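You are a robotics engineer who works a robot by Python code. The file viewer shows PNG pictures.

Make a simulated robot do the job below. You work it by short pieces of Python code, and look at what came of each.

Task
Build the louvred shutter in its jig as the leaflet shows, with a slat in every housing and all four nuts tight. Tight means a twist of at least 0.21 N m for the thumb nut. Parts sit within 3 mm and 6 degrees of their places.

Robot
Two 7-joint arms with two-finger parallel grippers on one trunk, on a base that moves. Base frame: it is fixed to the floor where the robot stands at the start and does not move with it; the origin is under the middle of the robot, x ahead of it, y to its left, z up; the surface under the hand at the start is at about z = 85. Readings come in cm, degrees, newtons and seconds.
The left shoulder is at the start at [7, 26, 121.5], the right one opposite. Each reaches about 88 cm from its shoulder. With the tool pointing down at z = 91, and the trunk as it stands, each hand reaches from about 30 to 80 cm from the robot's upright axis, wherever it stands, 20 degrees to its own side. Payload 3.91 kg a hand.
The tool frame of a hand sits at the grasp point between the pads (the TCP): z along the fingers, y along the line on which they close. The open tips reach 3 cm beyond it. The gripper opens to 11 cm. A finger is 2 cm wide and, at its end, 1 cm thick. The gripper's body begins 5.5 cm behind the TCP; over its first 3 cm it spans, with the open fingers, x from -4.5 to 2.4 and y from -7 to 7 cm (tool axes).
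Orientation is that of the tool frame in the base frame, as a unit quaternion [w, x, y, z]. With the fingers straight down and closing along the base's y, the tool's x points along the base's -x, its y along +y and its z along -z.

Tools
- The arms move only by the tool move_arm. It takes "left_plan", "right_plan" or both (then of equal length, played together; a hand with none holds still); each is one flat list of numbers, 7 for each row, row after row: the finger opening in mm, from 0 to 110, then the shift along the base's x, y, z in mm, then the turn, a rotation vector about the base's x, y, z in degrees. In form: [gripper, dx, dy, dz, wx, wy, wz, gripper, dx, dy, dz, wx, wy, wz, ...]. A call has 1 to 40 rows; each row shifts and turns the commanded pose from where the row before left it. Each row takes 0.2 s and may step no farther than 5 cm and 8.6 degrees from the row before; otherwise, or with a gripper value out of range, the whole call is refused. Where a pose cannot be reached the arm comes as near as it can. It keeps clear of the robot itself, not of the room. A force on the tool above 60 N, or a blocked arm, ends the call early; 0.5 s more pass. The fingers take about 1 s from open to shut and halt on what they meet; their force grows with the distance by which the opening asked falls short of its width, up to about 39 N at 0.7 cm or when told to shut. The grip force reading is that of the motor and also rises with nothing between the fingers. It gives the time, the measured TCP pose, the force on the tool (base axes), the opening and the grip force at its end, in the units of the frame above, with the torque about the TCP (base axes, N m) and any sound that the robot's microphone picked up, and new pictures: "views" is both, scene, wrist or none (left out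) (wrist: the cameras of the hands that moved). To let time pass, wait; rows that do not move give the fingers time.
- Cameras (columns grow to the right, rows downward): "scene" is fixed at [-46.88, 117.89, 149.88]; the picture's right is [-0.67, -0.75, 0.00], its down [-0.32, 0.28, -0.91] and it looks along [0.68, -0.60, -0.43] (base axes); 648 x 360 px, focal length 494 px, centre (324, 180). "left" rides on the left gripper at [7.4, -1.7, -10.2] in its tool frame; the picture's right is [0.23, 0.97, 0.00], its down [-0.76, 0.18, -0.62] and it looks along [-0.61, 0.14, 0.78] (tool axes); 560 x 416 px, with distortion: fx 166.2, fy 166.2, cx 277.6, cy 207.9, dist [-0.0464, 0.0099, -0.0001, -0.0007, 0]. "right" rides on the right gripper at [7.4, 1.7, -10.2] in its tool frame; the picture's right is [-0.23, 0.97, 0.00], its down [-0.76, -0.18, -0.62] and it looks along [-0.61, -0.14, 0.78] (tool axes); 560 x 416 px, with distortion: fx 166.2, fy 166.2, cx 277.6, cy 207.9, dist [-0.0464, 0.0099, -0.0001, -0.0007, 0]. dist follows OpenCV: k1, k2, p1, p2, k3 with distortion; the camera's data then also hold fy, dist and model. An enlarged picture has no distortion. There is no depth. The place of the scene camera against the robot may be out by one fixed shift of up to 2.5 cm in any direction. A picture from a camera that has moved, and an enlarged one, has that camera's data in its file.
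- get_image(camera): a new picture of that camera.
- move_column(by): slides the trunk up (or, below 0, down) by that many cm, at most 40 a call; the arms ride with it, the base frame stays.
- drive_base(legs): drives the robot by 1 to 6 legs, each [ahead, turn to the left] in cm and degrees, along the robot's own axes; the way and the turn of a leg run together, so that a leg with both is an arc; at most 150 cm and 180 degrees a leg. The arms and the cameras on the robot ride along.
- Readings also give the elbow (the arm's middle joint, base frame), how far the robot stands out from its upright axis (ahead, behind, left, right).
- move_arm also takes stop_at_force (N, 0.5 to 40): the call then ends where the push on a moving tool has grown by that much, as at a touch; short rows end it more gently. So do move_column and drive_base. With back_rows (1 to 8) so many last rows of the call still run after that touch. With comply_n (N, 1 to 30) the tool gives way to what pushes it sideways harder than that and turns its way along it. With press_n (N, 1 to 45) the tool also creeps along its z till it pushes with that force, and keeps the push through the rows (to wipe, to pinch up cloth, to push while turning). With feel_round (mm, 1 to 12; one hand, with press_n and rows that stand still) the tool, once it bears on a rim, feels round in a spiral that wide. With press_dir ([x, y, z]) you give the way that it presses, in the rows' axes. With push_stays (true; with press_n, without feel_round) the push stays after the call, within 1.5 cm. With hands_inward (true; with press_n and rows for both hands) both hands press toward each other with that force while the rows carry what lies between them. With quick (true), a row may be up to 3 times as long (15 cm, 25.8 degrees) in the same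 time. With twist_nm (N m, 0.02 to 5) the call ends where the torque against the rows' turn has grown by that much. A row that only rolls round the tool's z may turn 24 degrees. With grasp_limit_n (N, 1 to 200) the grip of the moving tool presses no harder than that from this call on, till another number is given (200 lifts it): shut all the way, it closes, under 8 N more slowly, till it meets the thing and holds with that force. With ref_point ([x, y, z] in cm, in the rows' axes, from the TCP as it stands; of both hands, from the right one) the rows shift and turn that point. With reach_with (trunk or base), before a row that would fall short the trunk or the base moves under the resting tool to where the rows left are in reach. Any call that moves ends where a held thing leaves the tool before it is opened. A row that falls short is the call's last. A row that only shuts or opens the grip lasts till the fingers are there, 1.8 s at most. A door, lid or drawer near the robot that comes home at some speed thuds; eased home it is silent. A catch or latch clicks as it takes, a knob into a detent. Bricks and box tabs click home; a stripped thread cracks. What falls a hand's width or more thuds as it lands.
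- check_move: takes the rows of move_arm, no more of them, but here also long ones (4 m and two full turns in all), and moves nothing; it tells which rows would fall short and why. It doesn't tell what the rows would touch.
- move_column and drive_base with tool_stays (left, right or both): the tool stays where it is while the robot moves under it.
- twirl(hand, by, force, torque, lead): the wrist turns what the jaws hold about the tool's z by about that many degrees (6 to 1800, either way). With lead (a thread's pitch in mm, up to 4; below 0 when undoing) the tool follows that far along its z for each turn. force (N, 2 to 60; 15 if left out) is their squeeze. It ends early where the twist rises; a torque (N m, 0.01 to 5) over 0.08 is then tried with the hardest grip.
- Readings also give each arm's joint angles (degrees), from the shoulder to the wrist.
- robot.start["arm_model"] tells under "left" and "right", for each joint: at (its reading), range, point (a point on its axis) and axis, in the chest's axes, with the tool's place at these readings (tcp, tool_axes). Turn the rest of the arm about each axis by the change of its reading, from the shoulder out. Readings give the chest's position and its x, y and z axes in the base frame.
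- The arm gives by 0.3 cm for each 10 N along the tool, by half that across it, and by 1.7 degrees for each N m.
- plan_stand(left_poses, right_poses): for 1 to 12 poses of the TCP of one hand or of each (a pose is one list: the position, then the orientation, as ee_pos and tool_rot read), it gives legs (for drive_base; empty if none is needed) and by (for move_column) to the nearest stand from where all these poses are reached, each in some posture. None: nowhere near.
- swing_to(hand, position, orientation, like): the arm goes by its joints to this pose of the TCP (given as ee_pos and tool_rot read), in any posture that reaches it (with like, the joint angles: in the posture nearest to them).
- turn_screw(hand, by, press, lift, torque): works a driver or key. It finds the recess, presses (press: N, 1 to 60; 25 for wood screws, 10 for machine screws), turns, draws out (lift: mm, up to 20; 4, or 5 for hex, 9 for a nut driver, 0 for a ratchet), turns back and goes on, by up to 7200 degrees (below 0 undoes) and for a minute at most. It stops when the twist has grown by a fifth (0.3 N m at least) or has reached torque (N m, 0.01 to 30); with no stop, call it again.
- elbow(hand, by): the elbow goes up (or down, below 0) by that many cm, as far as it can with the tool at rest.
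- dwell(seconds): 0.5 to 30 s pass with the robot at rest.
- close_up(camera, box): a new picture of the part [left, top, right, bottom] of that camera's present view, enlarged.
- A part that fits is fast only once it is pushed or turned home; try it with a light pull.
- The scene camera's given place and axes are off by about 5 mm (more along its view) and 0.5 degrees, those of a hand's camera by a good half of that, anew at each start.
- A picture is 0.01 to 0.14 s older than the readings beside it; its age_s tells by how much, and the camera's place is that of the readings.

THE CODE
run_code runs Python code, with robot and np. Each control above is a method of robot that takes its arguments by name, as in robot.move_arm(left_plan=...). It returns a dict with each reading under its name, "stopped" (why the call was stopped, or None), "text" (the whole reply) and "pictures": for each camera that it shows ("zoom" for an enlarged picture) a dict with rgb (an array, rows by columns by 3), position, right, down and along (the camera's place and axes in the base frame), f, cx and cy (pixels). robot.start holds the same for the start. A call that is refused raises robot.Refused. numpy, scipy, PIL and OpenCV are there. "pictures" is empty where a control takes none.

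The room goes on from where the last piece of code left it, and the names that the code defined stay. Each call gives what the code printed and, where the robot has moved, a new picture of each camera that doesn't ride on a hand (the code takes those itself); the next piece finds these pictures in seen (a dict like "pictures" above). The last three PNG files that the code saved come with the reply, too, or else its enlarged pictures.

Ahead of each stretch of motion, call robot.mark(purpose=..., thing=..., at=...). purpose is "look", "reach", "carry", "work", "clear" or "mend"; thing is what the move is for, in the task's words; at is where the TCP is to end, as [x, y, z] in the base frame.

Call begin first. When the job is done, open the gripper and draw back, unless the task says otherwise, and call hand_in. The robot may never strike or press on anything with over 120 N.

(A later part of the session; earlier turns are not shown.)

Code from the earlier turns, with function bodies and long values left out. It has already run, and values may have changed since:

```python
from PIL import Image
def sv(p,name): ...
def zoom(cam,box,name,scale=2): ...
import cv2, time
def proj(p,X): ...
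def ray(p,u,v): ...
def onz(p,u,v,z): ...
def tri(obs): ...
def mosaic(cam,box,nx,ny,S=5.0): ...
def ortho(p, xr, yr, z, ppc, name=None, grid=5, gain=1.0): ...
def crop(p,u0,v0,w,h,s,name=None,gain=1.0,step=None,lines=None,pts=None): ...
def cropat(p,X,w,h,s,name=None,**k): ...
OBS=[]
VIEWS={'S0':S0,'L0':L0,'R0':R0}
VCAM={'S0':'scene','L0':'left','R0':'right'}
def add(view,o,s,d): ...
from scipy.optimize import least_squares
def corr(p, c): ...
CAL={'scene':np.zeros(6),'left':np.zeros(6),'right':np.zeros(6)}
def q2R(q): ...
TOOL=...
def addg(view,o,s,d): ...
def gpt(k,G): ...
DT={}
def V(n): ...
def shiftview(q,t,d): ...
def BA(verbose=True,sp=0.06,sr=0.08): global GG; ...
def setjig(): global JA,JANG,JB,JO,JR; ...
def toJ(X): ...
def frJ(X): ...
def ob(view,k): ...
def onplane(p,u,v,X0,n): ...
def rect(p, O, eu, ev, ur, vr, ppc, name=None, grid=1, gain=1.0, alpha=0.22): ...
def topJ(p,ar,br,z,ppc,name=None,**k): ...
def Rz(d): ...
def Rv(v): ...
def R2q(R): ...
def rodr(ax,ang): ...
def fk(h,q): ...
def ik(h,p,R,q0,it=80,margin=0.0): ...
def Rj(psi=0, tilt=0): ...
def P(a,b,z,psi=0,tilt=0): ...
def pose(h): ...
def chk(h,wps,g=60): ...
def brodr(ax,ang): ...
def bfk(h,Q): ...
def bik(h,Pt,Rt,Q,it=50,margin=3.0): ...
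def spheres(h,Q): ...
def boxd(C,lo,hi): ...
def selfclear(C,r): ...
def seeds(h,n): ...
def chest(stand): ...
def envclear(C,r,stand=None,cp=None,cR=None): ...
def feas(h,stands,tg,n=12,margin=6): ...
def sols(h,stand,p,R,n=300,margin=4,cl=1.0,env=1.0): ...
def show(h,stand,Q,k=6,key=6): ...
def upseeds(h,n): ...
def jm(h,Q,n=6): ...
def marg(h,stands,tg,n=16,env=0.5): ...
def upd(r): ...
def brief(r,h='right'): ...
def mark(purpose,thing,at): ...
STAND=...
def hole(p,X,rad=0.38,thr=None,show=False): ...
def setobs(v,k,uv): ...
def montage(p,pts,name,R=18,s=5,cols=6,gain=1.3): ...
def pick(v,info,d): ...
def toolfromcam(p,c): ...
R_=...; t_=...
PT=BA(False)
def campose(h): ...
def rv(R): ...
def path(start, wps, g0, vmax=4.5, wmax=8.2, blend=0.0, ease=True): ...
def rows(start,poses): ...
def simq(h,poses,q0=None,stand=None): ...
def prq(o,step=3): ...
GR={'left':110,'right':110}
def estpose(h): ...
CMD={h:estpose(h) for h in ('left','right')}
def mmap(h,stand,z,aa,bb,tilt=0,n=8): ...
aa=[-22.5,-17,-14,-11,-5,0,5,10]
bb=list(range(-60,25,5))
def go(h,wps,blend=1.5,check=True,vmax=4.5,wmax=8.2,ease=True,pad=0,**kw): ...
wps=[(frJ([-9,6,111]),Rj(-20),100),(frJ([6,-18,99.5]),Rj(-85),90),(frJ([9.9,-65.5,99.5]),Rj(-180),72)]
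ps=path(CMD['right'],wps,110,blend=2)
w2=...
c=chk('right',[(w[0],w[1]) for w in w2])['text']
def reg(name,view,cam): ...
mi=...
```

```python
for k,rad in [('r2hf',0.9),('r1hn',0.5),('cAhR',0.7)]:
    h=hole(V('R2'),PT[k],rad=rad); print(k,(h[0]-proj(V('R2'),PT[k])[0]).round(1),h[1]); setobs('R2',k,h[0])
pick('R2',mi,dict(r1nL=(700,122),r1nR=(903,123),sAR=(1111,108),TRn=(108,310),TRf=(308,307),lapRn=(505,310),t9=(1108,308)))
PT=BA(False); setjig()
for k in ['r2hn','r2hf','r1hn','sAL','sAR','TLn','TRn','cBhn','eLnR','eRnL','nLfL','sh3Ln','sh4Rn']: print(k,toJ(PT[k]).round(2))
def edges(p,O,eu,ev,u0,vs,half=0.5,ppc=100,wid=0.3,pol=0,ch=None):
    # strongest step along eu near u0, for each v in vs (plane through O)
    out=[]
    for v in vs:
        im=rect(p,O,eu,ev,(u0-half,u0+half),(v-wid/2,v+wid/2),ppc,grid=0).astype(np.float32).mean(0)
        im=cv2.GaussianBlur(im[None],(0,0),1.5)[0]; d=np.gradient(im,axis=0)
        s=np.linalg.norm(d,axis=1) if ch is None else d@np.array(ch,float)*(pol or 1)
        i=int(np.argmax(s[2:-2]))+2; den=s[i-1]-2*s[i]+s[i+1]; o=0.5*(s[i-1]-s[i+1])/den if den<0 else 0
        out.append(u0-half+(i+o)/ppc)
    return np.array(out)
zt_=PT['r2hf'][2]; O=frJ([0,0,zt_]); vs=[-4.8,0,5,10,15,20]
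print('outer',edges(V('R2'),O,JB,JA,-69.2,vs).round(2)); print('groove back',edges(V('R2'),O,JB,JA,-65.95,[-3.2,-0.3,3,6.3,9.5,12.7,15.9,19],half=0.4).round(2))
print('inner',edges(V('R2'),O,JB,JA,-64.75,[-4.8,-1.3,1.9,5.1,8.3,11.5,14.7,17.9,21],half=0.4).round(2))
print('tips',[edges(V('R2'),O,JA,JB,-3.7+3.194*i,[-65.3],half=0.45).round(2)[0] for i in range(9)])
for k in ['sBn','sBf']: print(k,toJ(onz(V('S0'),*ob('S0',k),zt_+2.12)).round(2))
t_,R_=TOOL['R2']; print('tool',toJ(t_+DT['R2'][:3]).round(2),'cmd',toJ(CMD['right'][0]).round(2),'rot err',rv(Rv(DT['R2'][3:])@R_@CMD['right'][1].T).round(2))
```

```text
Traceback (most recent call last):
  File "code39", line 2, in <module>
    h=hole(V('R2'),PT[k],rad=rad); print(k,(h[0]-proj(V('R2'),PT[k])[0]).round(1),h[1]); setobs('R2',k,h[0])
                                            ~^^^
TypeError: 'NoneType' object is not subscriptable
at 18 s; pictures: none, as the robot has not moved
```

```python
def hole2(p,X,half=0.9,ppc=80,thr=0.68,name=None):
    X=np.array(X,float); im=rect(p,X,JB,JA,(half,-half),(half,-half),ppc,grid=0); g=im.astype(np.float32).max(-1)
    if name: Image.fromarray(im).save(name)
    n,lab,stt,cen=cv2.connectedComponentsWithStats((g<np.median(g)*thr).astype(np.uint8)); best=None
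    for i in range(1,n):
        x,y,w,h,A=stt[i]
        if x==0 or y==0 or x+w>=g.shape[1] or y+h>=g.shape[0] or A<0.05*ppc**2: continue
        if best is None or A>best[0]: best=(A,i)
    if best is None: return None
    cn=max(cv2.findContours((lab==best[1]).astype(np.uint8),cv2.RETR_EXTERNAL,cv2.CHAIN_APPROX_NONE)[0],key=len); M=cv2.moments(cv2.convexHull(cn))
    Y=X+(half-M['m10']/M['m00']/ppc)*JB+(half-M['m01']/M['m00']/ppc)*JA
    return proj(p,Y)[0],2*np.sqrt(M['m00']/np.pi)/ppc,Y
for k in ['r2hf','r1hn','cAhR']:
    h=hole2(V('R2'),PT[k]); print(k,(h[0]-proj(V('R2'),PT[k])[0]).round(1),'dia',h[1]); setobs('R2',k,h[0])
pick('R2',mi,dict(r1nL=(700,122),r1nR=(903,123),sAR=(1111,108),TRn=(108,310),TRf=(308,307),lapRn=(505,310),t9=(1108,308)))
PT=BA(False); setjig()
for k in ['r2hn','r2hf','r1hn','sAL','sAR','TLn','TRn','cBhn','eLnR','eRnL','nLfL','sh3Ln','sh4Rn']: print(k,toJ(PT[k]).round(2))
def edges(p,O,eu,ev,u0,vs,half=0.5,ppc=100,wid=0.3,pol=0,ch=None):
    out=[]
    for v in vs:
        im=rect(p,O,eu,ev,(u0-half,u0+half),(v-wid/2,v+wid/2),ppc,grid=0).astype(np.float32).mean(0)
        im=cv2.GaussianBlur(im[None],(0,0),1.5)[0]; d=np.gradient(im,axis=0)
        s=np.linalg.norm(d,axis=1) if ch is None else d@np.array(ch,float)*(pol or 1)
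        i=int(np.argmax(s[2:-2]))+2; den=s[i-1]-2*s[i]+s[i+1]; o=0.5*(s[i-1]-s[i+1])/den if den<0 else 0
        out.append(u0-half+(i+o)/ppc)
    return np.array(out)
zt_=PT['r2hf'][2]; O=frJ([0,0,zt_]); vs=[-4.8,0,5,10,15,20]
print('outer',edges(V('R2'),O,JB,JA,-69.2,vs).round(2)); print('groove back',edges(V('R2'),O,JB,JA,-65.95,[-3.2,-0.3,3,6.3,9.5,12.7,15.9,19],half=0.4).round(2))
print('inner',edges(V('R2'),O,JB,JA,-64.75,[-4.8,-1.3,1.9,5.1,8.3,11.5,14.7,17.9,21],half=0.4).round(2))
print('tips',[edges(V('R2'),O,JA,JB,-3.7+3.194*i,[-65.3],half=0.45).round(2)[0] for i in range(9)])
for k in ['sBn','sBf']: print(k,toJ(onz(V('S0'),*ob('S0',k),zt_+2.12)).round(2))
t_,R_=TOOL['R2']; print('tool',toJ(t_+DT['R2'][:3]).round(2),'cmd',toJ(CMD['right'][0]).round(2),'rot err',rv(Rv(DT['R2'][3:])@R_@CMD['right'][1].T).round(2))
```

```text
r2hf [ 1.5 26.9] dia 0.769710514193213
r1hn [-0.5  6.5] dia 0.7719687753009934
cAhR [1.7 5.1] dia 0.7867107377865183
scene [-0.43 -0.48  1.38  0.22  0.1   0.16]
left [ 0.09  0.33 -0.58 -0.24 -0.2   0.23]
right [-0.21  0.01  0.14  0.17 -0.1   0.  ]
G [ 2.37 -6.45  4.59  2.52  0.97  2.98  5.58] cost 32.378859753383956
L0 [-0.1   0.02  0.15  0.07 -0.02 -0.05]
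L1 [-0.01 -0.04 -0.   -0.03  0.04 -0.01]
R0 [-0.01  0.02 -0.06  0.02  0.05 -0.01]
R1 [ 0.06  0.03 -0.    0.04 -0.04 -0.02]
R2 [ 0.05 -0.02 -0.01  0.02  0.01  0.05]
jig [45.42 41.26  0.  ] 7.711
r2hn [  1.67 -53.99  88.46]
r2hf [ 24.06 -55.32  88.47]
r1hn [  7.22 -42.    88.47]
sAL [ 0.01 19.97 91.49]
sAR [ -0.01 -19.97  91.49]
TLn [-2.23 17.46 89.37]
TRn [ -2.24 -17.43  89.38]
cBhn [-15.96  29.78  85.9 ]
eLnR [-24.61  22.58  86.94]
eRnL [-24.68 -22.51  86.94]
nLfL [-24.82  15.98  86.93]
sh3Ln [-20.1   15.98  86.18]
sh4Rn [-20.13 -15.89  86.15]
outer [-69.06 -69.06 -69.06 -69.06 -69.05 -69.03]
groove back [-65.76 -65.77 -65.77 -65.77 -65.77 -65.77 -65.77 -65.77]
inner [-64.57 -64.58 -64.58 -64.58 -64.57 -64.57 -64.57 -64.57 -64.57]
tips [-3.72, -0.53, 2.67, 5.87, 9.06, 12.24, 15.49, 18.68, 21.89]
sBn [-10.1  -66.74  90.59]
sBf [ 29.76 -66.7   90.59]
tool [ 10.13 -65.38  99.62] cmd [ 10.05 -65.48  99.5 ] rot err [0.07 0.01 0.12]
at 18 s; pictures: none, as the robot has not moved
```

```python
print([(k,(proj(V('R2'),PT[k])[0]-[u,w]).round(1)) for v,k,u,w in OBS if v=='R2'])
OFF={'right':(TOOL['R2'][0]+DT['R2'][:3])-CMD['right'][0],'left':np.zeros(3)}
def T(a,b,z,h='right'): return frJ([a,b,z])-OFF[h]
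def grip(h,g,n=1,**kw):
    r=upd(robot.move_arm(**{h+'_plan':[g,0,0,0,0,0,0]*n},**kw)); GR[h]=g; brief(r,h); return r
mark('reach','second stile',frJ([9.85,-66.82,88.9]))
r=go('right',[(T(9.85,-66.82,95),Rj(-180),68),(T(9.85,-66.82,88.9),Rj(-180),62,3.0)],blend=0.7)
if r and r['stopped'] is None:
    r=grip('right',0,views='wrist'); sv(r['pictures']['right'],'a.png')
```

```text
[('r2hf', array([ 0. , -0.1])), ('r1hn', array([ 0.3, -0.1])), ('cAhR', array([0.1, 0. ])), ('r1nL', array([ 0.1, -0.1])), ('r1nR', array([-0.6, -0.2])), ('sAR', array([-0.1,  0.1])), ('TRn', array([-0.1, -0.2])), ('TRf', array([0.3, 0.6])), ('lapRn', array([0., 0.])), ('t9', array([-0. ,  0.1]))]
stopped: None | t 20.1 | J [  9.73 -66.97  88.77] F [0.5, -0.3, 1.8] T [0.08, 0.03, 0.05] w 6.24 gf 0.1 q [158.6, 118.8, -147.8, 16.3, -66.3, -14.3, -135.5]
right joints allow a turn about the tool's z of: [350.0, -40.0]
stopped: None | t 21.2 | J [  9.81 -67.06  88.83] F [0.4, -0.3, 0.3] T [0.04, -0.08, 0.03] w 4.47 gf 39.1 q [159.2, 118.7, -147.7, 15.5, -66.2, -14.8, -136.3]
at 21 s; pictures: scene, a.png
```

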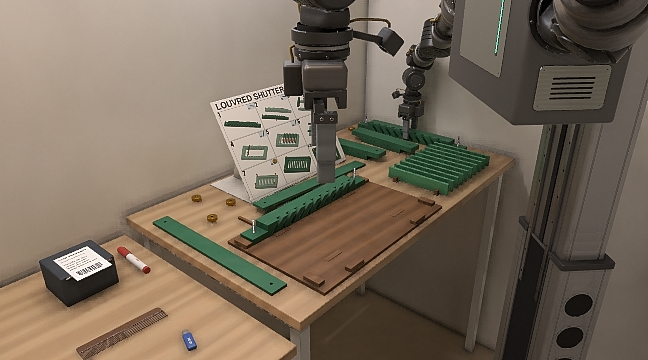

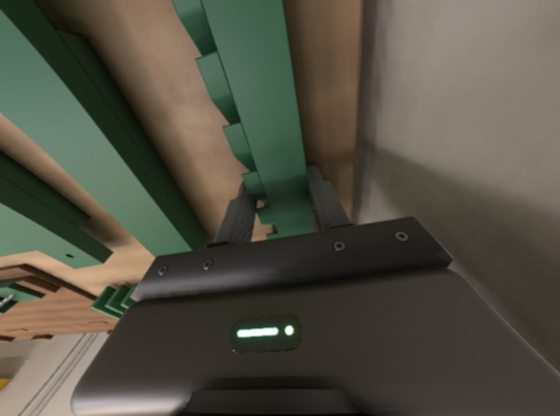

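```python
wps=[(T(9.85,-66.7,96.8),Rj(-180),0,3.5),(T(5,-52,96.8),Rj(-200),0),(T(0,-28,96.8),Rj(-235),0),(T(-9,-8,96.8),Rj(-262),0),(T(-22.3,0,95),Rj(-270),0),(T(-22.4,0,91.6),Rj(-270),0,2.5)]
ps=path(CMD['right'],wps,0,blend=1.0,vmax=4); print(len(ps)); prq(simq('right',ps))
mark('carry','second stile',frJ([-22.5,0,89.9]))
r=go('right',wps,blend=1.0,vmax=4,views='wrist')
if r: sv(r['pictures']['right'],'a.png')
```

```text
25
0 [ 147.  120. -139.   32.  -70.  -16. -125.] err 0.02 self 16.1 env 2.1 [ -9. -55. 125.]
3 [ 131.  125. -123.   64.  -82.  -21.  -96.] err 0.00 self 15.7 env 5.5 [-14. -59. 127.]
6 [ 126.  128. -130.   95.  -82.  -22.  -52.] err 0.00 self 15.4 env 9.0 [-17. -60. 127.]
9 [ 132.  122. -145.  113.  -82.  -26.   -9.] err 0.19 self 15.9 env 10.6 [-13. -58. 127.]
12 [ 138.  131. -145.  126.  -82.  -28.   12.] err 5.75 self 14.9 env 11.8 [-16. -57. 122.]
15 [ 144.  145. -145.  133.  -82.  -31.   22.] err 11.25 self 13.0 env 15.1 [-22. -54. 116.]
18 [ 144.  145. -145.  142.  -82.  -23.   45.] err 17.99 self 13.0 env 15.3 [-22. -53. 115.]
21 [ 143.  145. -145.  142.  -82.  -12.   54.] err 24.72 self 13.0 env 14.8 [-22. -54. 116.]
24 [ 141.  145. -145.  142.  -82.  -11.   56.] err 28.72 self 13.0 env 14.1 [-23. -55. 116.]
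NOT MOVED right hand would fall short: row 11, 12, 13, 14, 15, 16, 17, 18, 19, 20, 21, 22, 23, 24 (row 11: joint 3, 5 at its end (1 is at the shoulder); short by 3.1 cm and 4.0 degrees; another posture of the arm reaches the last pose; with reach_with the robot looks for a place from which the rows are in reach)
at 21 s; pictures: scene
```

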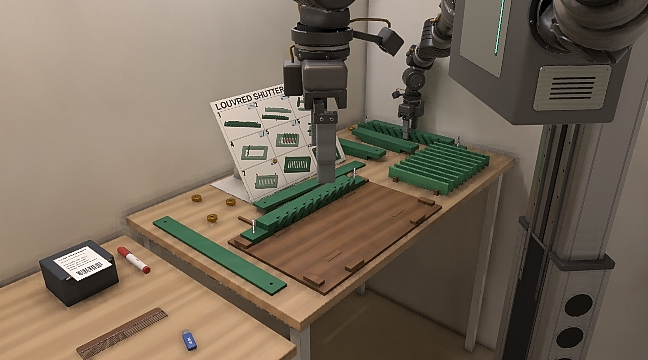

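```python
def trial(h,wps,sim=False,**k):
    ps=path(CMD[h],wps,GR[h],**k)
    if len(ps)>40: return 'too long %d'%len(ps)
    if sim: prq(simq(h,ps))
    t=robot.check_move(**{h+'_plan':rows(CMD[h],ps)})['text']; return '%d rows: '%len(ps)+t[:170]
end=[(T(-22.3,0,95),Rj(-270),0),(T(-22.4,0,91.6),Rj(-270),0,2.5)]
for zc in (96.8,99.5,103):
  for am in (2,6,10):
    wps=[(T(9.85,-66.7,zc),Rj(-180),0,3.5),(T((9.85+am)/2,-52,zc),Rj(-205),0),(T(am,-28,zc),Rj(-255),0),(T(-9,-8,min(zc,98)),Rj(-270),0)]+end
    print(zc,am,trial('right',wps,blend=1.0,vmax=4))
```

```text
96.8 2 25 rows: every row is in reach
96.8 6 25 rows: every row is in reach
96.8 10 26 rows: right hand would fall short: row 10, 11, 12, 13, 14, 15, 16, 17, 18, 19, 20, 21, 22, 23, 24, 25 (row 10: joint 3, 5 at its end (1 is at the shoulder); short by 3.9 cm and
99.5 2 25 rows: every row is in reach
99.5 6 26 rows: every row is in reach
99.5 10 27 rows: every row is in reach
103 2 27 rows: every row is in reach
103 6 27 rows: every row is in reach
103 10 28 rows: every row is in reach
at 21 s; pictures: scene
```

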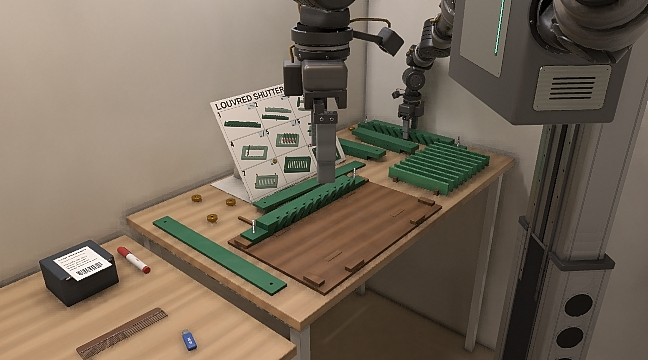

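```python
wps=[(T(9.85,-66.7,101.5),Rj(-180),0,3.8),(T(7,-52,101.5),Rj(-205),0),(T(4,-28,101),Rj(-255),0),(T(-9,-8,98),Rj(-270),0)]+end
mark('carry','second stile',frJ([-22.5,0,89.9]))
r=go('right',wps,blend=1.0,vmax=4,views='wrist')
if r: sv(r['pictures']['right'],'a.png'); print(toJ(r['right_elbow']))
```

```text
stopped: None | t 26.9 | J [-22.34  -0.14  91.66] F [0.5, 0.0, -1.5] T [-0.01, 0.0, 0.0] w 4.47 gf 39.4 q [68.1, 9.5, -121.4, 117.0, -67.7, -34.9, 150.7]
right joints allow a turn about the tool's z of: [20.0, -330.0]
[ -0.01484037  -4.62794331 125.69      ]
at 27 s; pictures: scene, a.png
```

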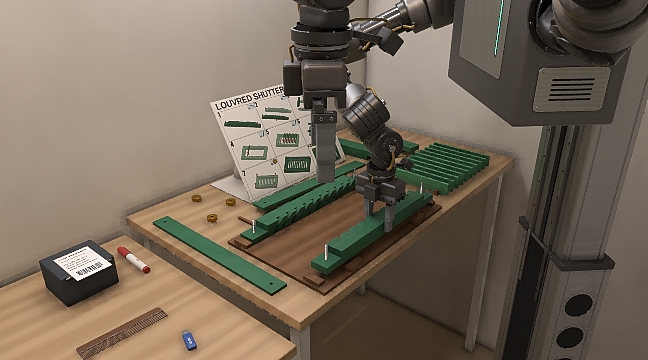

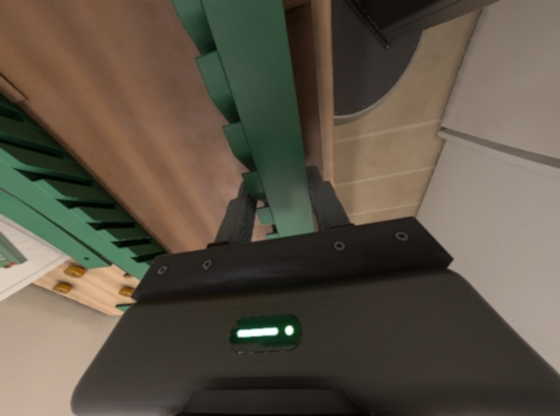

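```python
def look(cam,X,size,name=None,reg_as=None):
    # enlarged picture round the point X; size: width in camera pixels
    base=robot.get_image(camera=cam)['pictures'][cam]; uv,_=proj(corr(base,CAL[cam]),np.array(X,float)); H,W=base['rgb'].shape[:2]
    w=size;h=size*H/W; l=np.clip(uv[0]-w/2,0,W-w); t=np.clip(uv[1]-h/2,0,H-h)
    p=robot.close_up(camera=cam,box=[int(l),int(t),int(l+w),int(t+h)])['pictures']['zoom']
    if reg_as: reg(reg_as,p,cam)
    return p
look('scene',frJ([-22.5,19,89]),100,reg_as='Sa'); look('scene',frJ([-22.5,-19,89]),100,reg_as='Sb'); look('left',frJ([-22.5,19,89]),92,reg_as='La')
ZT=PT['TLn'][2]
def stile_lines(c,yaw=0,zb=None,slope=0):
    # c: middle of the stile's top (jig frame)
    def X(a,b,z): return frJ([c[0]+a-b*np.radians(yaw),c[1]+b+a*np.radians(yaw),c[2]+z+slope*b])
    L=[];w=2.235
    for s in (1,-1):
        L+=[(X(-w,s*22.45,-1.65),X(w,s*22.45,-1.65)),(X(-w,s*22.45,-3.3),X(w,s*22.45,-3.3)),(X(-w,s*17.45,0),X(w,s*17.45,0)),(X(0,s*19.97,-1.65),X(0,s*19.97,2.12))]
        for a in (-w,w): L+=[(X(a,s*22.45,-1.65),X(a,s*17.45,-1.65)),(X(a,s*22.45,-1.65),X(a,s*22.45,-3.3))]
    L+=[(X(-w,-17.45,0),X(-w,17.45,0)),(X(-w,-22.45,-3.3),X(-w,22.45,-3.3))]
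    return L
c0=toJ(CMD['right'][0]+OFF['right'])+[0,0,-0.44]; print(c0)
for n,f_ in (('Sa','a.png'),('Sb','b.png'),('La','c.png')):
    p=V(n); crop(p,0,0,p['rgb'].shape[1],p['rgb'].shape[0],2,f_,gain=1.3,lines=stile_lines(c0),pts=[PT[k] for k in ['eLnL','eLnR','nLfL','sh3Ln','eRnR','eRnL','eRfL']])
```

```text
[-22.4   -0.    91.16]
at 27 s; pictures: a.png, b.png, c.png
```

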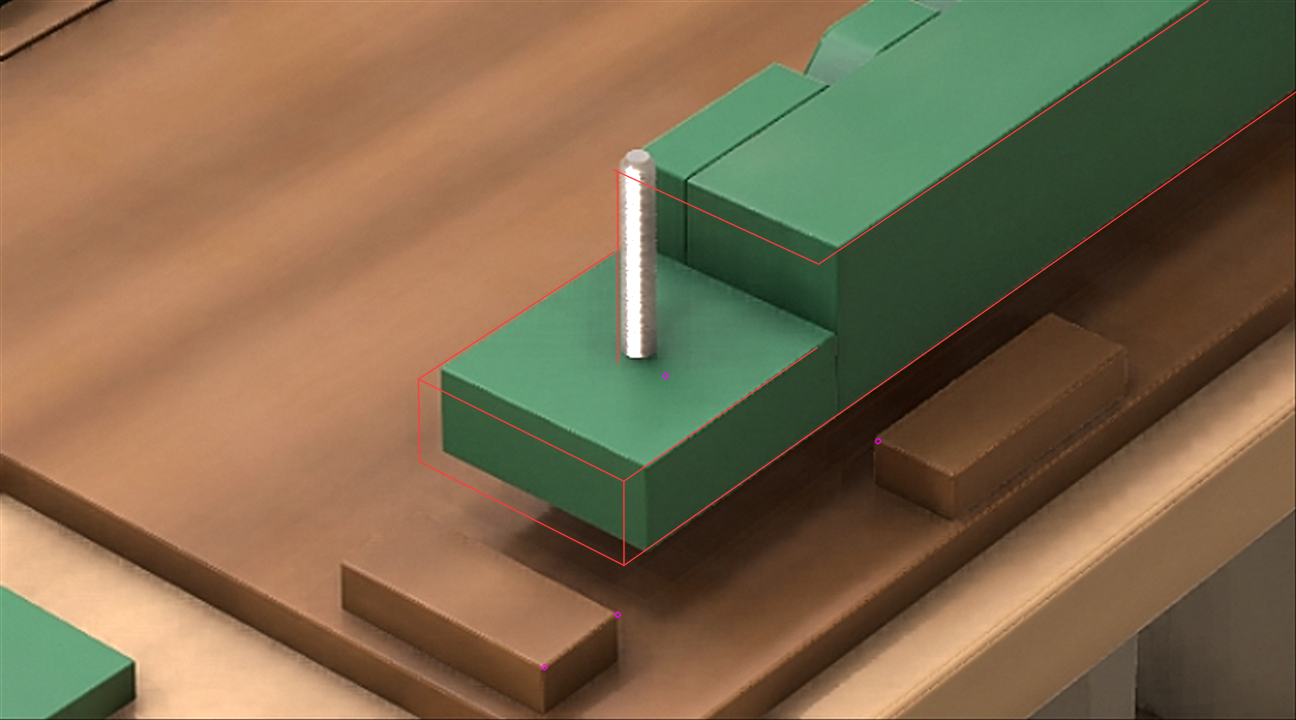

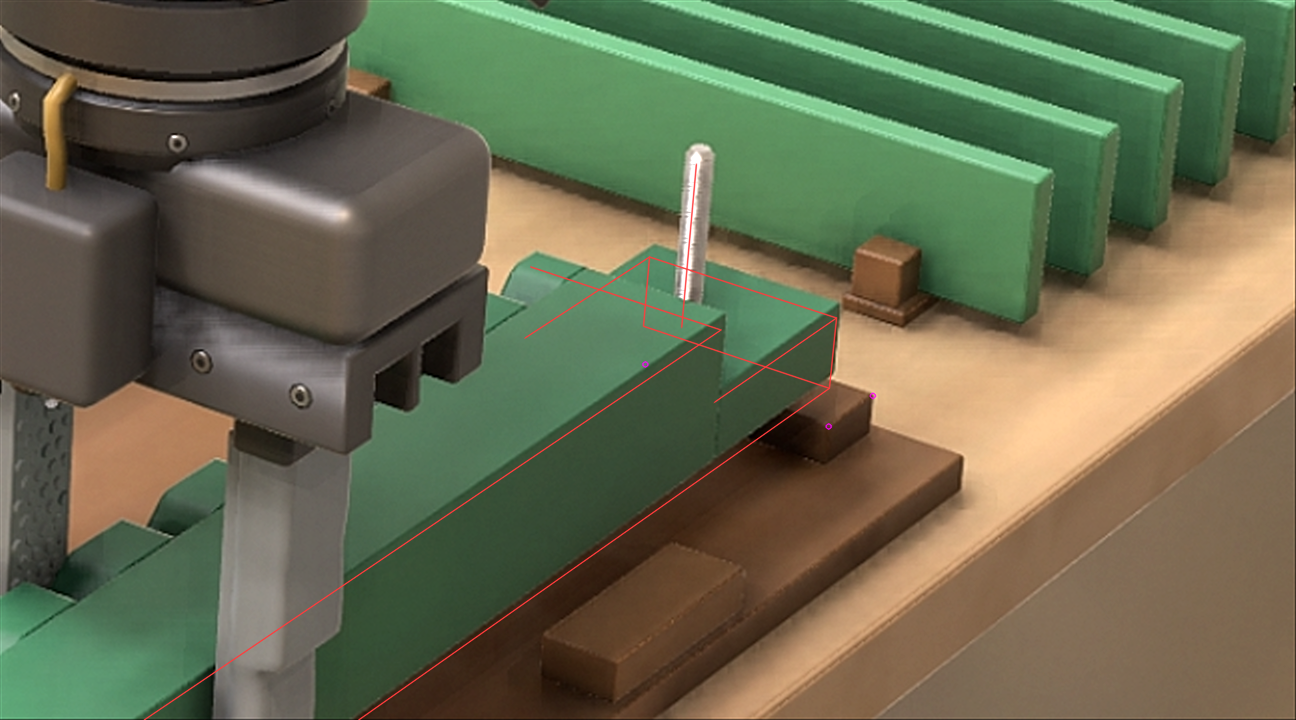

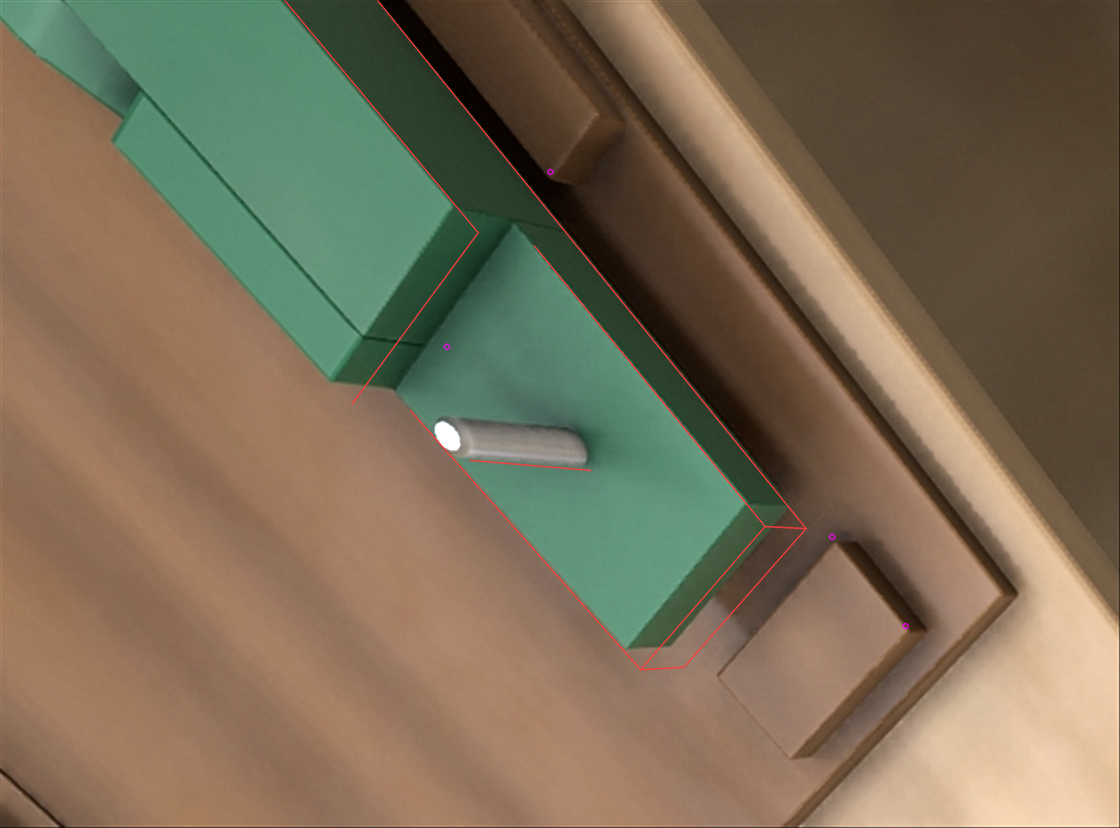

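```python
def shifted(p,fixed,s=2):
    d=np.mean([np.array(uv)/s-proj(p,PT[k] if isinstance(k,str) else np.array(k))[0] for k,uv in fixed],0); q=dict(p); q['cx']=p['cx']+d[0]; q['cy']=p['cy']+d[1]; print('  shift',d.round(1)); return q
def fitpose(obs,c0,s=2,prior=(1,1,1,2,2,2),R0=np.eye(3)):
    def f(x):
        R=Rv(x[3:])@R0; r=[(proj(p,frJ(c0+x[:3]+R@np.array(m,float)))[0]-np.array(uv)/s)/0.7 for p,m,uv in obs]
        return np.concatenate(r+[x/np.array(prior)])
    o=least_squares(f,np.zeros(6),loss='soft_l1'); cov=np.linalg.inv(o.jac.T@o.jac)
    print('pos',(c0+o.x[:3]).round(2),'rot(a,b,z)',o.x[3:].round(2),'sd',np.sqrt(np.diag(cov)).round(2)); print('res',(o.fun[:-6].reshape(-1,2)*0.7).round(1).tolist())
    return c0+o.x[:3],o.x[3:]
Sa=shifted(V('Sa'),[('eLnL',(543,667)),('eLnR',(618,615)),('nLfL',(875,441))]); Sb=shifted(V('Sb'),[('eRnR',(872,393))]); La=shifted(V('La'),[('eLnL',(908,629)),('eLnR',(835,543)),('nLfL',(551,177))])
w=2.235
obs=[(Sa,(0,19.97,2.12),(638,157)),(Sa,(-w,22.45,-1.65),(645,466)),(Sa,(w,22.45,-1.65),(441,371)),(Sa,(-w,22.45,-3.3),(646,549)),(Sa,(-w,17.45,0),(838,247)),(Sa,(w,13.57,0),(776,63)),
(Sb,(0,-19.97,2.12),(702,149)),(Sb,(-w,-17.45,0),(724,314)),(Sb,(-w,-22.45,-1.65),(840,304)),(Sb,(w,-22.45,-1.65),(655,245)),(Sb,(w,-17.45,0),(537,252)),
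(La,(0,19.97,2.12),(447,435)),(La,(-w,17.45,0),(451,207)),(La,(w,17.45,0),(332,380)),(La,(-w,22.45,-1.65),(745,505)),(La,(w,22.45,-1.65),(626,648)),(La,(w,13.57,0),(113,141))]
cs,rs=fitpose(obs,c0)
reg('R3',mosaic('right',[0,0,400,300],4,4),'right')
t_,R_=TOOL['R3']; print('tool',toJ(t_+DT['R3'][:3]).round(2),'rot err',(JR.T@rv(Rv(DT['R3'][3:])@R_@CMD['right'][1].T)).round(2))
topJ(V('R3'),(-28,4),(-16,16),cs[2],34,'a.png',grid=1,gain=1.3)
mi=montage(V('R3'),{k:PT[k] for k in ['sh1R','sh2L','t1','t2','t3','t8','t9','cAhL','nut1','nut2','nut3','TLf']},'b.png',R=25,s=4)
```

```text
shift [-0.4  0.2]
  shift [-0.2 -1.2]
  shift [1.2 2.6]
pos [-22.38  -0.45  91.23] rot(a,b,z) [0.04 0.53 0.3 ] sd [0.02 0.02 0.02 0.04 0.28 0.04]
res [[-0.5, -0.3], [0.5, -0.3], [-0.8, -2.2], [0.3, 0.4], [-0.0, 0.7], [-0.7, 1.3], [-0.6, 0.3], [1.6, 0.1], [0.8, -0.7], [-0.4, -0.4], [-0.4, 0.8], [-0.1, 0.4], [1.5, -1.2], [-0.7, 0.2], [1.2, -0.9], [-0.6, 0.9], [-0.1, -0.5]]
tool [-22.4   -0.18  91.62] rot err [0.13 0.12 0.49]
at 27 s; pictures: a.png, b.png
```

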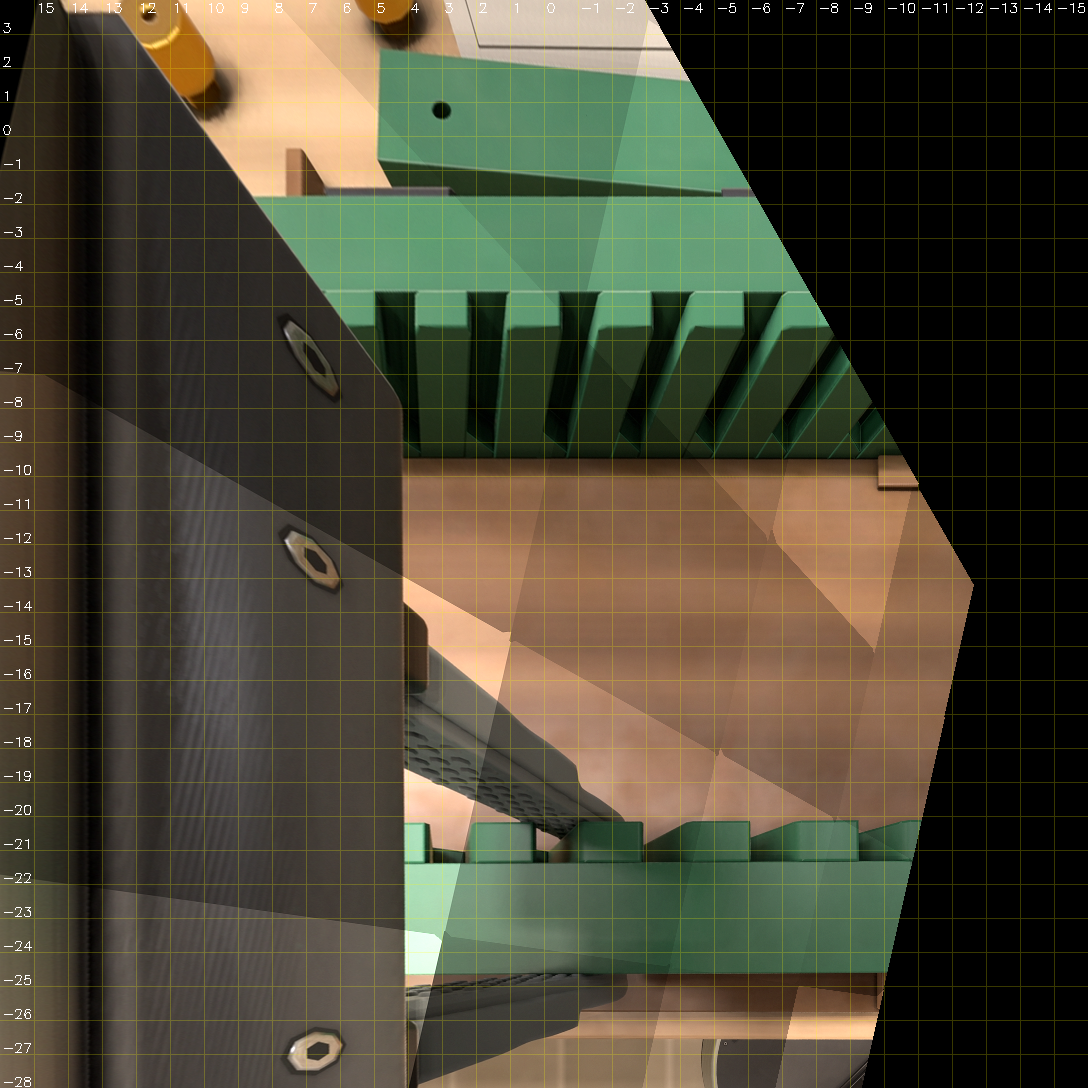

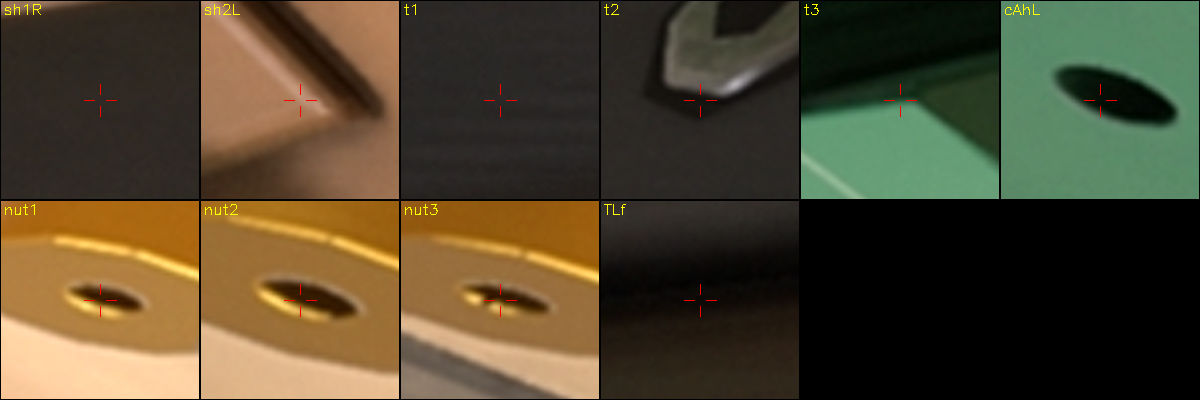

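```python
def nudge(h,dJ,rJ=(0,0,0),g=None,n=1,pad=0,**kw):
    d=JR@np.array(dJ,float); w_=JR@np.array(rJ,float); g=GR[h] if g is None else g
    rw=([float(g)]+[float(x) for x in d*10/n]+[float(x) for x in w_/n])*n+[float(g),0,0,0,0,0,0]*pad
    r=upd(robot.move_arm(**{h+'_plan':rw},**kw)); GR[h]=g
    CMD[h]=(CMD[h][0]+d,Rv(w_)@CMD[h][1]) if r['stopped'] is None else estpose(h)
    brief(r,h)
    extra=[l for l in r['text'].split('\n') if not any(l.startswith(s) for s in ('left_','right_','clock','trunk','robot x','stands','chest','right joints','left joints'))]
    if extra: print(' | '.join(extra))
    return r
r=nudge('right',(-0.07,0.48,-0.7),(0,-0.2,-0.3),n=2)
look('scene',frJ([-22.5,19,89]),100,reg_as='Sa'); look('scene',frJ([-22.5,-19,89]),100,reg_as='Sb'); look('left',frJ([-22.5,19,89]),92,reg_as='La')
c0=np.array([-22.45,0.03,90.53])
Sa=shifted(V('Sa'),[('eLnL',(543,667)),('eLnR',(618,615)),('nLfL',(875,441))]); Sb=shifted(V('Sb'),[('eRnR',(872,393))]); La=shifted(V('La'),[('eLnL',(908,629)),('eLnR',(835,543)),('nLfL',(551,177))])
for p,f_ in ((Sa,'a.png'),(Sb,'b.png'),(La,'c.png')):
    crop(p,0,0,p['rgb'].shape[1],p['rgb'].shape[0],2,f_,gain=1.3,lines=stile_lines(c0),pts=[PT[k] for k in ['eLnL','eLnR','nLfL','eRnR']])
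```

```text
stopped: None | t 27.7 | J [-22.39   0.37  90.77] F [0.3, 0.8, -3.0] T [0.03, -0.04, 0.0] w 4.47 gf 39.0 q [67.2, 9.2, -121.2, 114.9, -66.9, -34.8, 149.3]
  shift [-0.4  0.2]
  shift [-0.2 -1.2]
  shift [1.8 3.9]
at 28 s; pictures: scene, a.png, b.png, c.png
```

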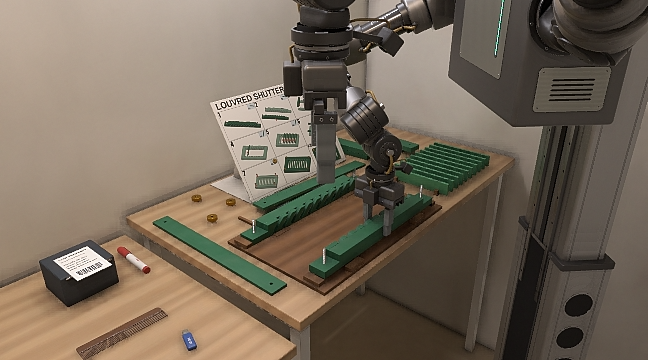

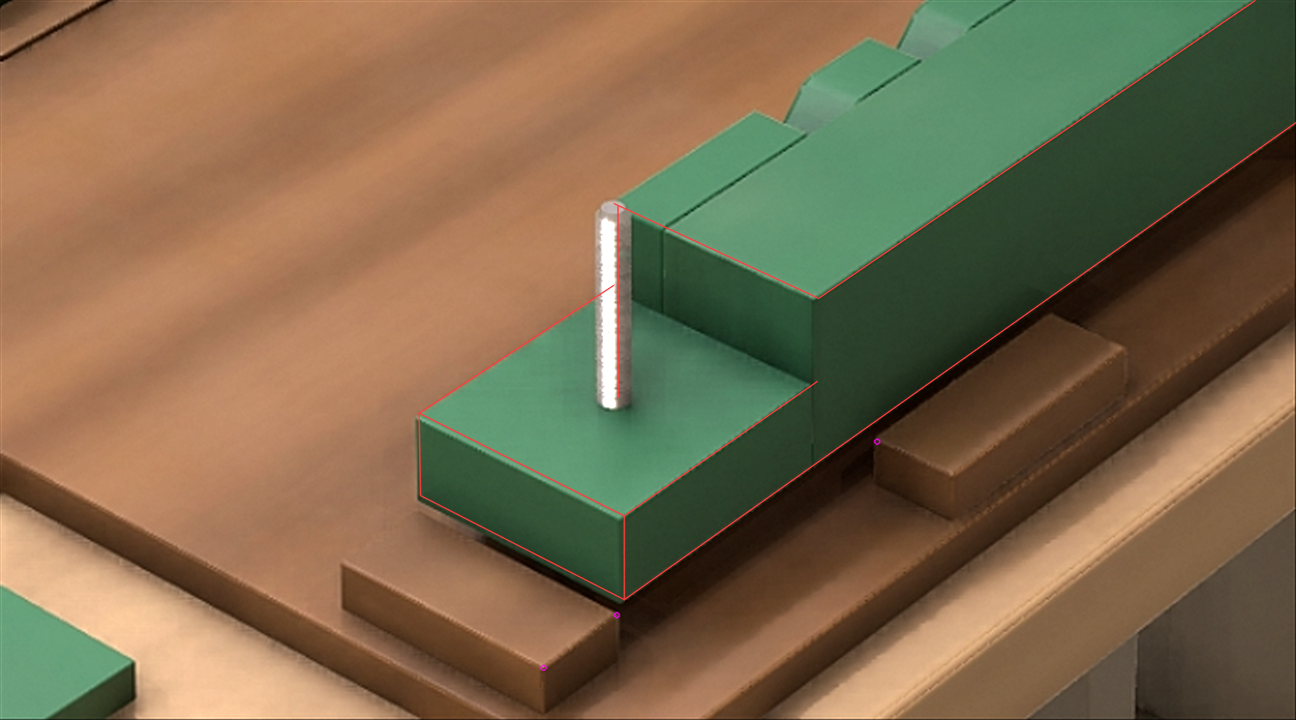

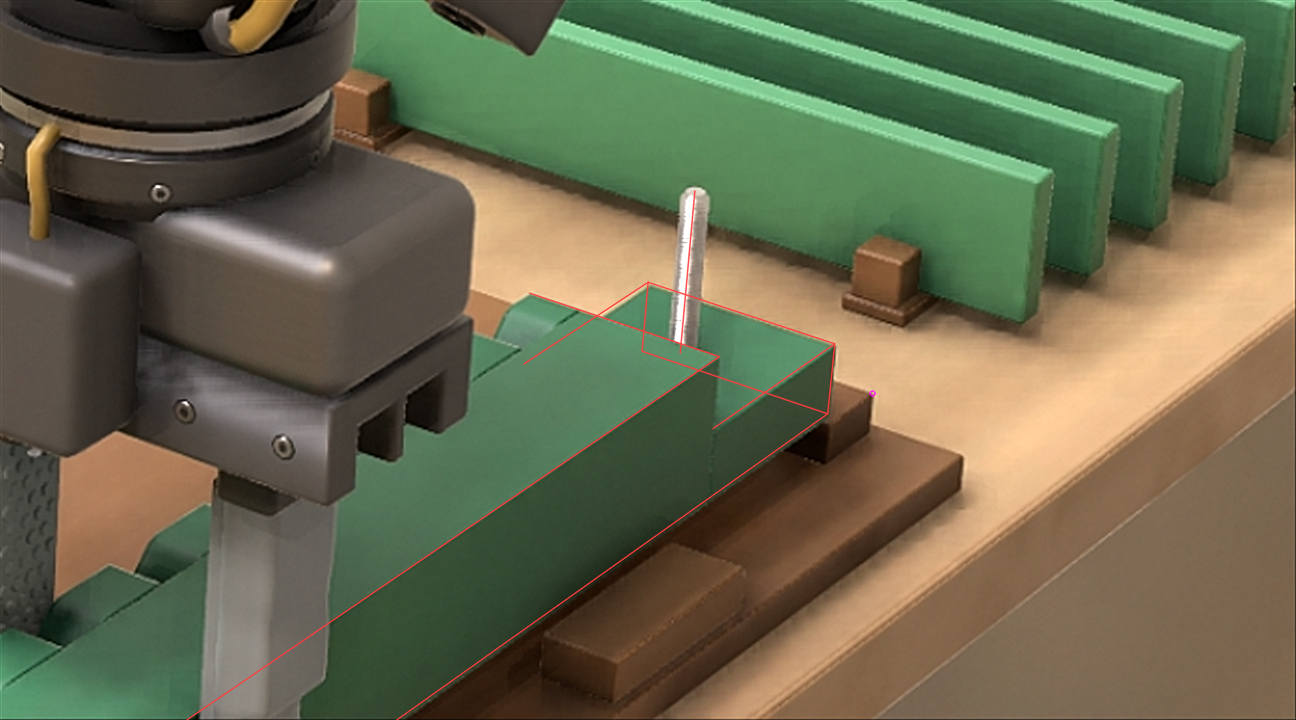

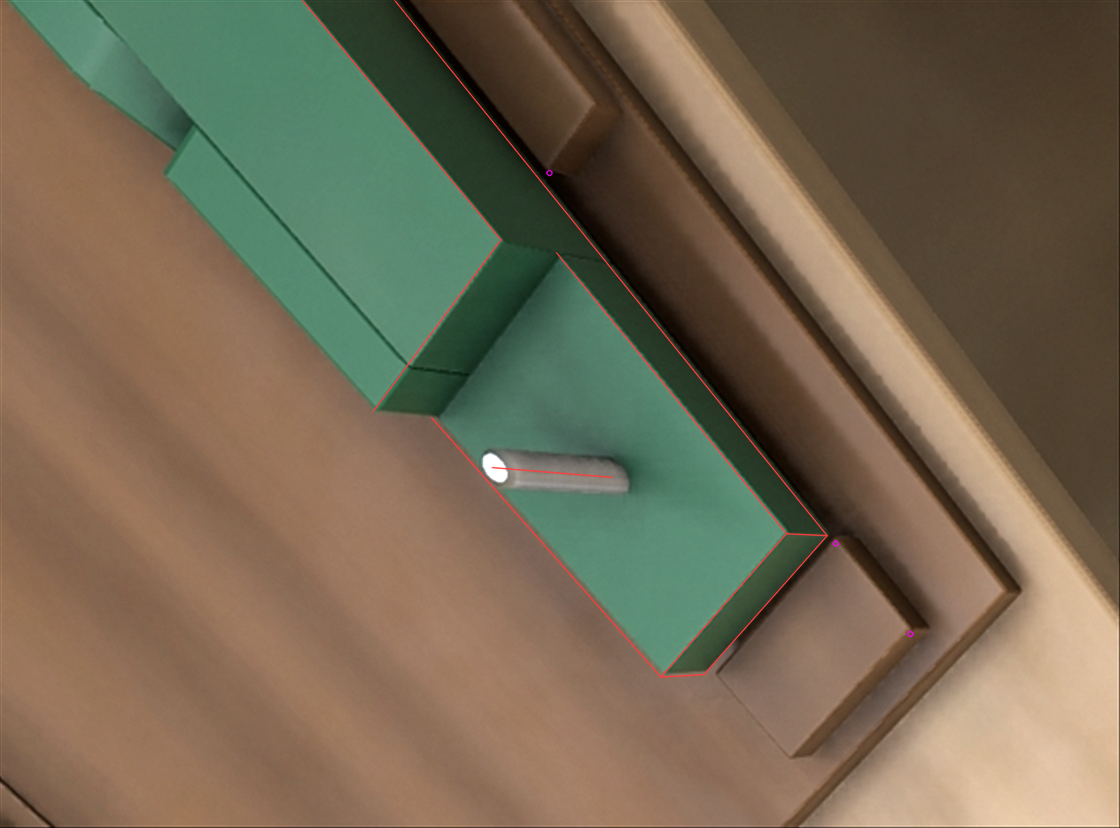

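```python
z0=toJ(CMD['right'][0])[2]
rw=[0]+list(JR@np.array([0,-0.5,-2.0]))+[0,0,0]+[0,0,0,-2.0,0,0,0]*7
r=upd(robot.move_arm(right_plan=[float(x) for x in rw],stop_at_force=8)); brief(r); print(r['text'].split('\n')[0],z0)
CMD['right']=estpose('right'); print(toJ(CMD['right'][0]))
look('scene',frJ([-22.5,19,89]),100,reg_as='Sa'); look('scene',frJ([-22.5,-19,89]),100,reg_as='Sb')
c0=np.array([-22.45,0.03,89.37])
Sa=shifted(V('Sa'),[('eLnL',(543,667)),('eLnR',(618,615)),('nLfL',(875,441))]); Sb=shifted(V('Sb'),[('eRnR',(872,393))])
for p,f_ in ((Sa,'a.png'),(Sb,'b.png')):
    crop(p,0,0,p['rgb'].shape[1],p['rgb'].shape[0],2,f_,gain=1.3,lines=stile_lines(c0))
```

```text
stopped: stopped in row 5 (right hand): the force on the tool changed by as much as was asked; the commanded pose now lies on the row's line, as far along as the tool got | t 29.2 | J [-22.32   0.44  90.39] F [0.3, 0.1, -2.0] T [-0.01, -0.03, 0.01] w 4.47 gf 39.0 q [66.7, 8.9, -121.2, 113.8, -67.0, -34.7, 149.3]
clock: 29.2 90.7772474065718
[-22.4980975    0.3981305   90.39042059]
  shift [-0.4  0.2]
  shift [-0.2 -1.2]
at 29 s; pictures: scene, a.png, b.png
```

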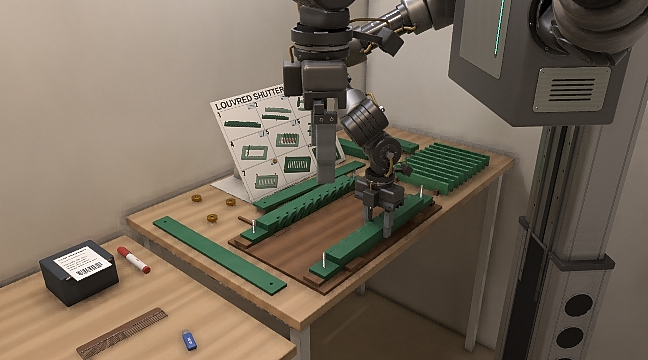

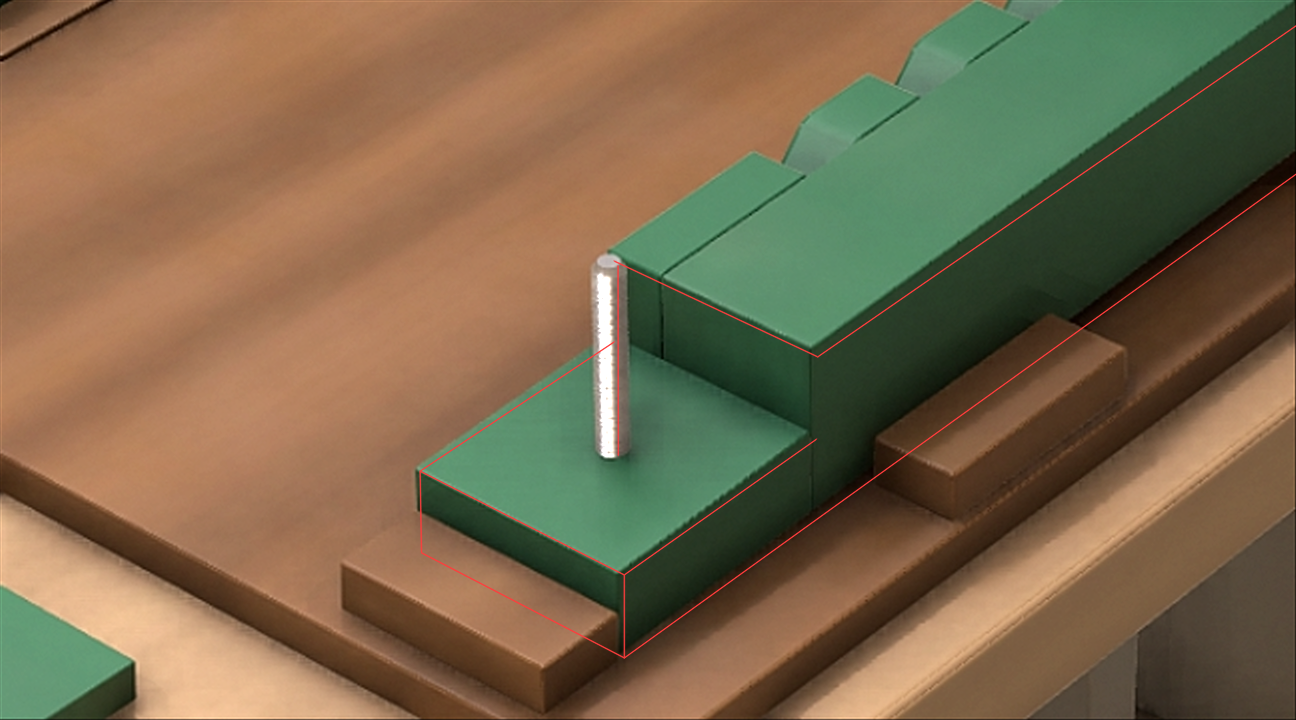

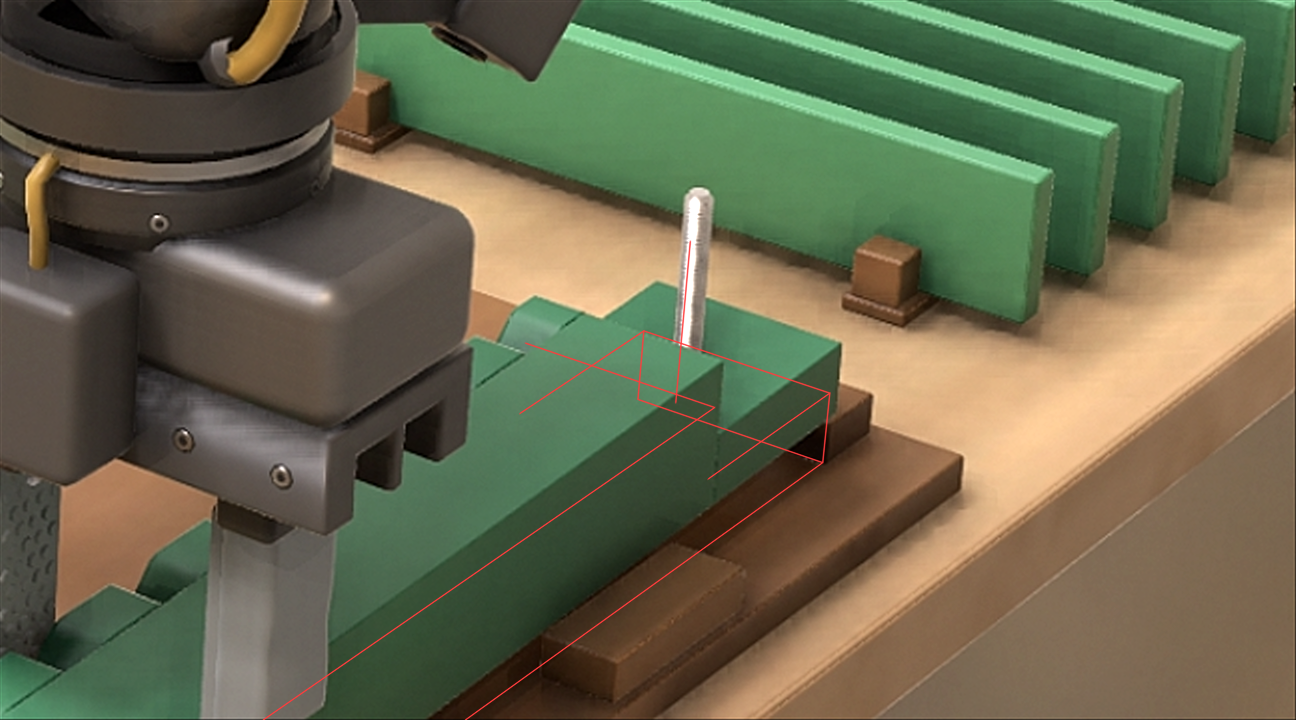

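```python
look('left',frJ([-22.5,19,89]),92,reg_as='La'); p=V('La'); crop(p,0,0,560,414,2,'a.png',gain=1.3)
look('right',frJ([-23,-9,87]),150,reg_as='Ra'); p=V('Ra'); crop(p,0,0,560,414,2,'b.png',gain=1.8)
look('scene',frJ([-24,-19,87]),54,reg_as='Sc'); p=V('Sc'); crop(p,0,0,648,360,2,'c.png',gain=2.0)
```

```text
at 29 s; pictures: a.png, b.png, c.png
```

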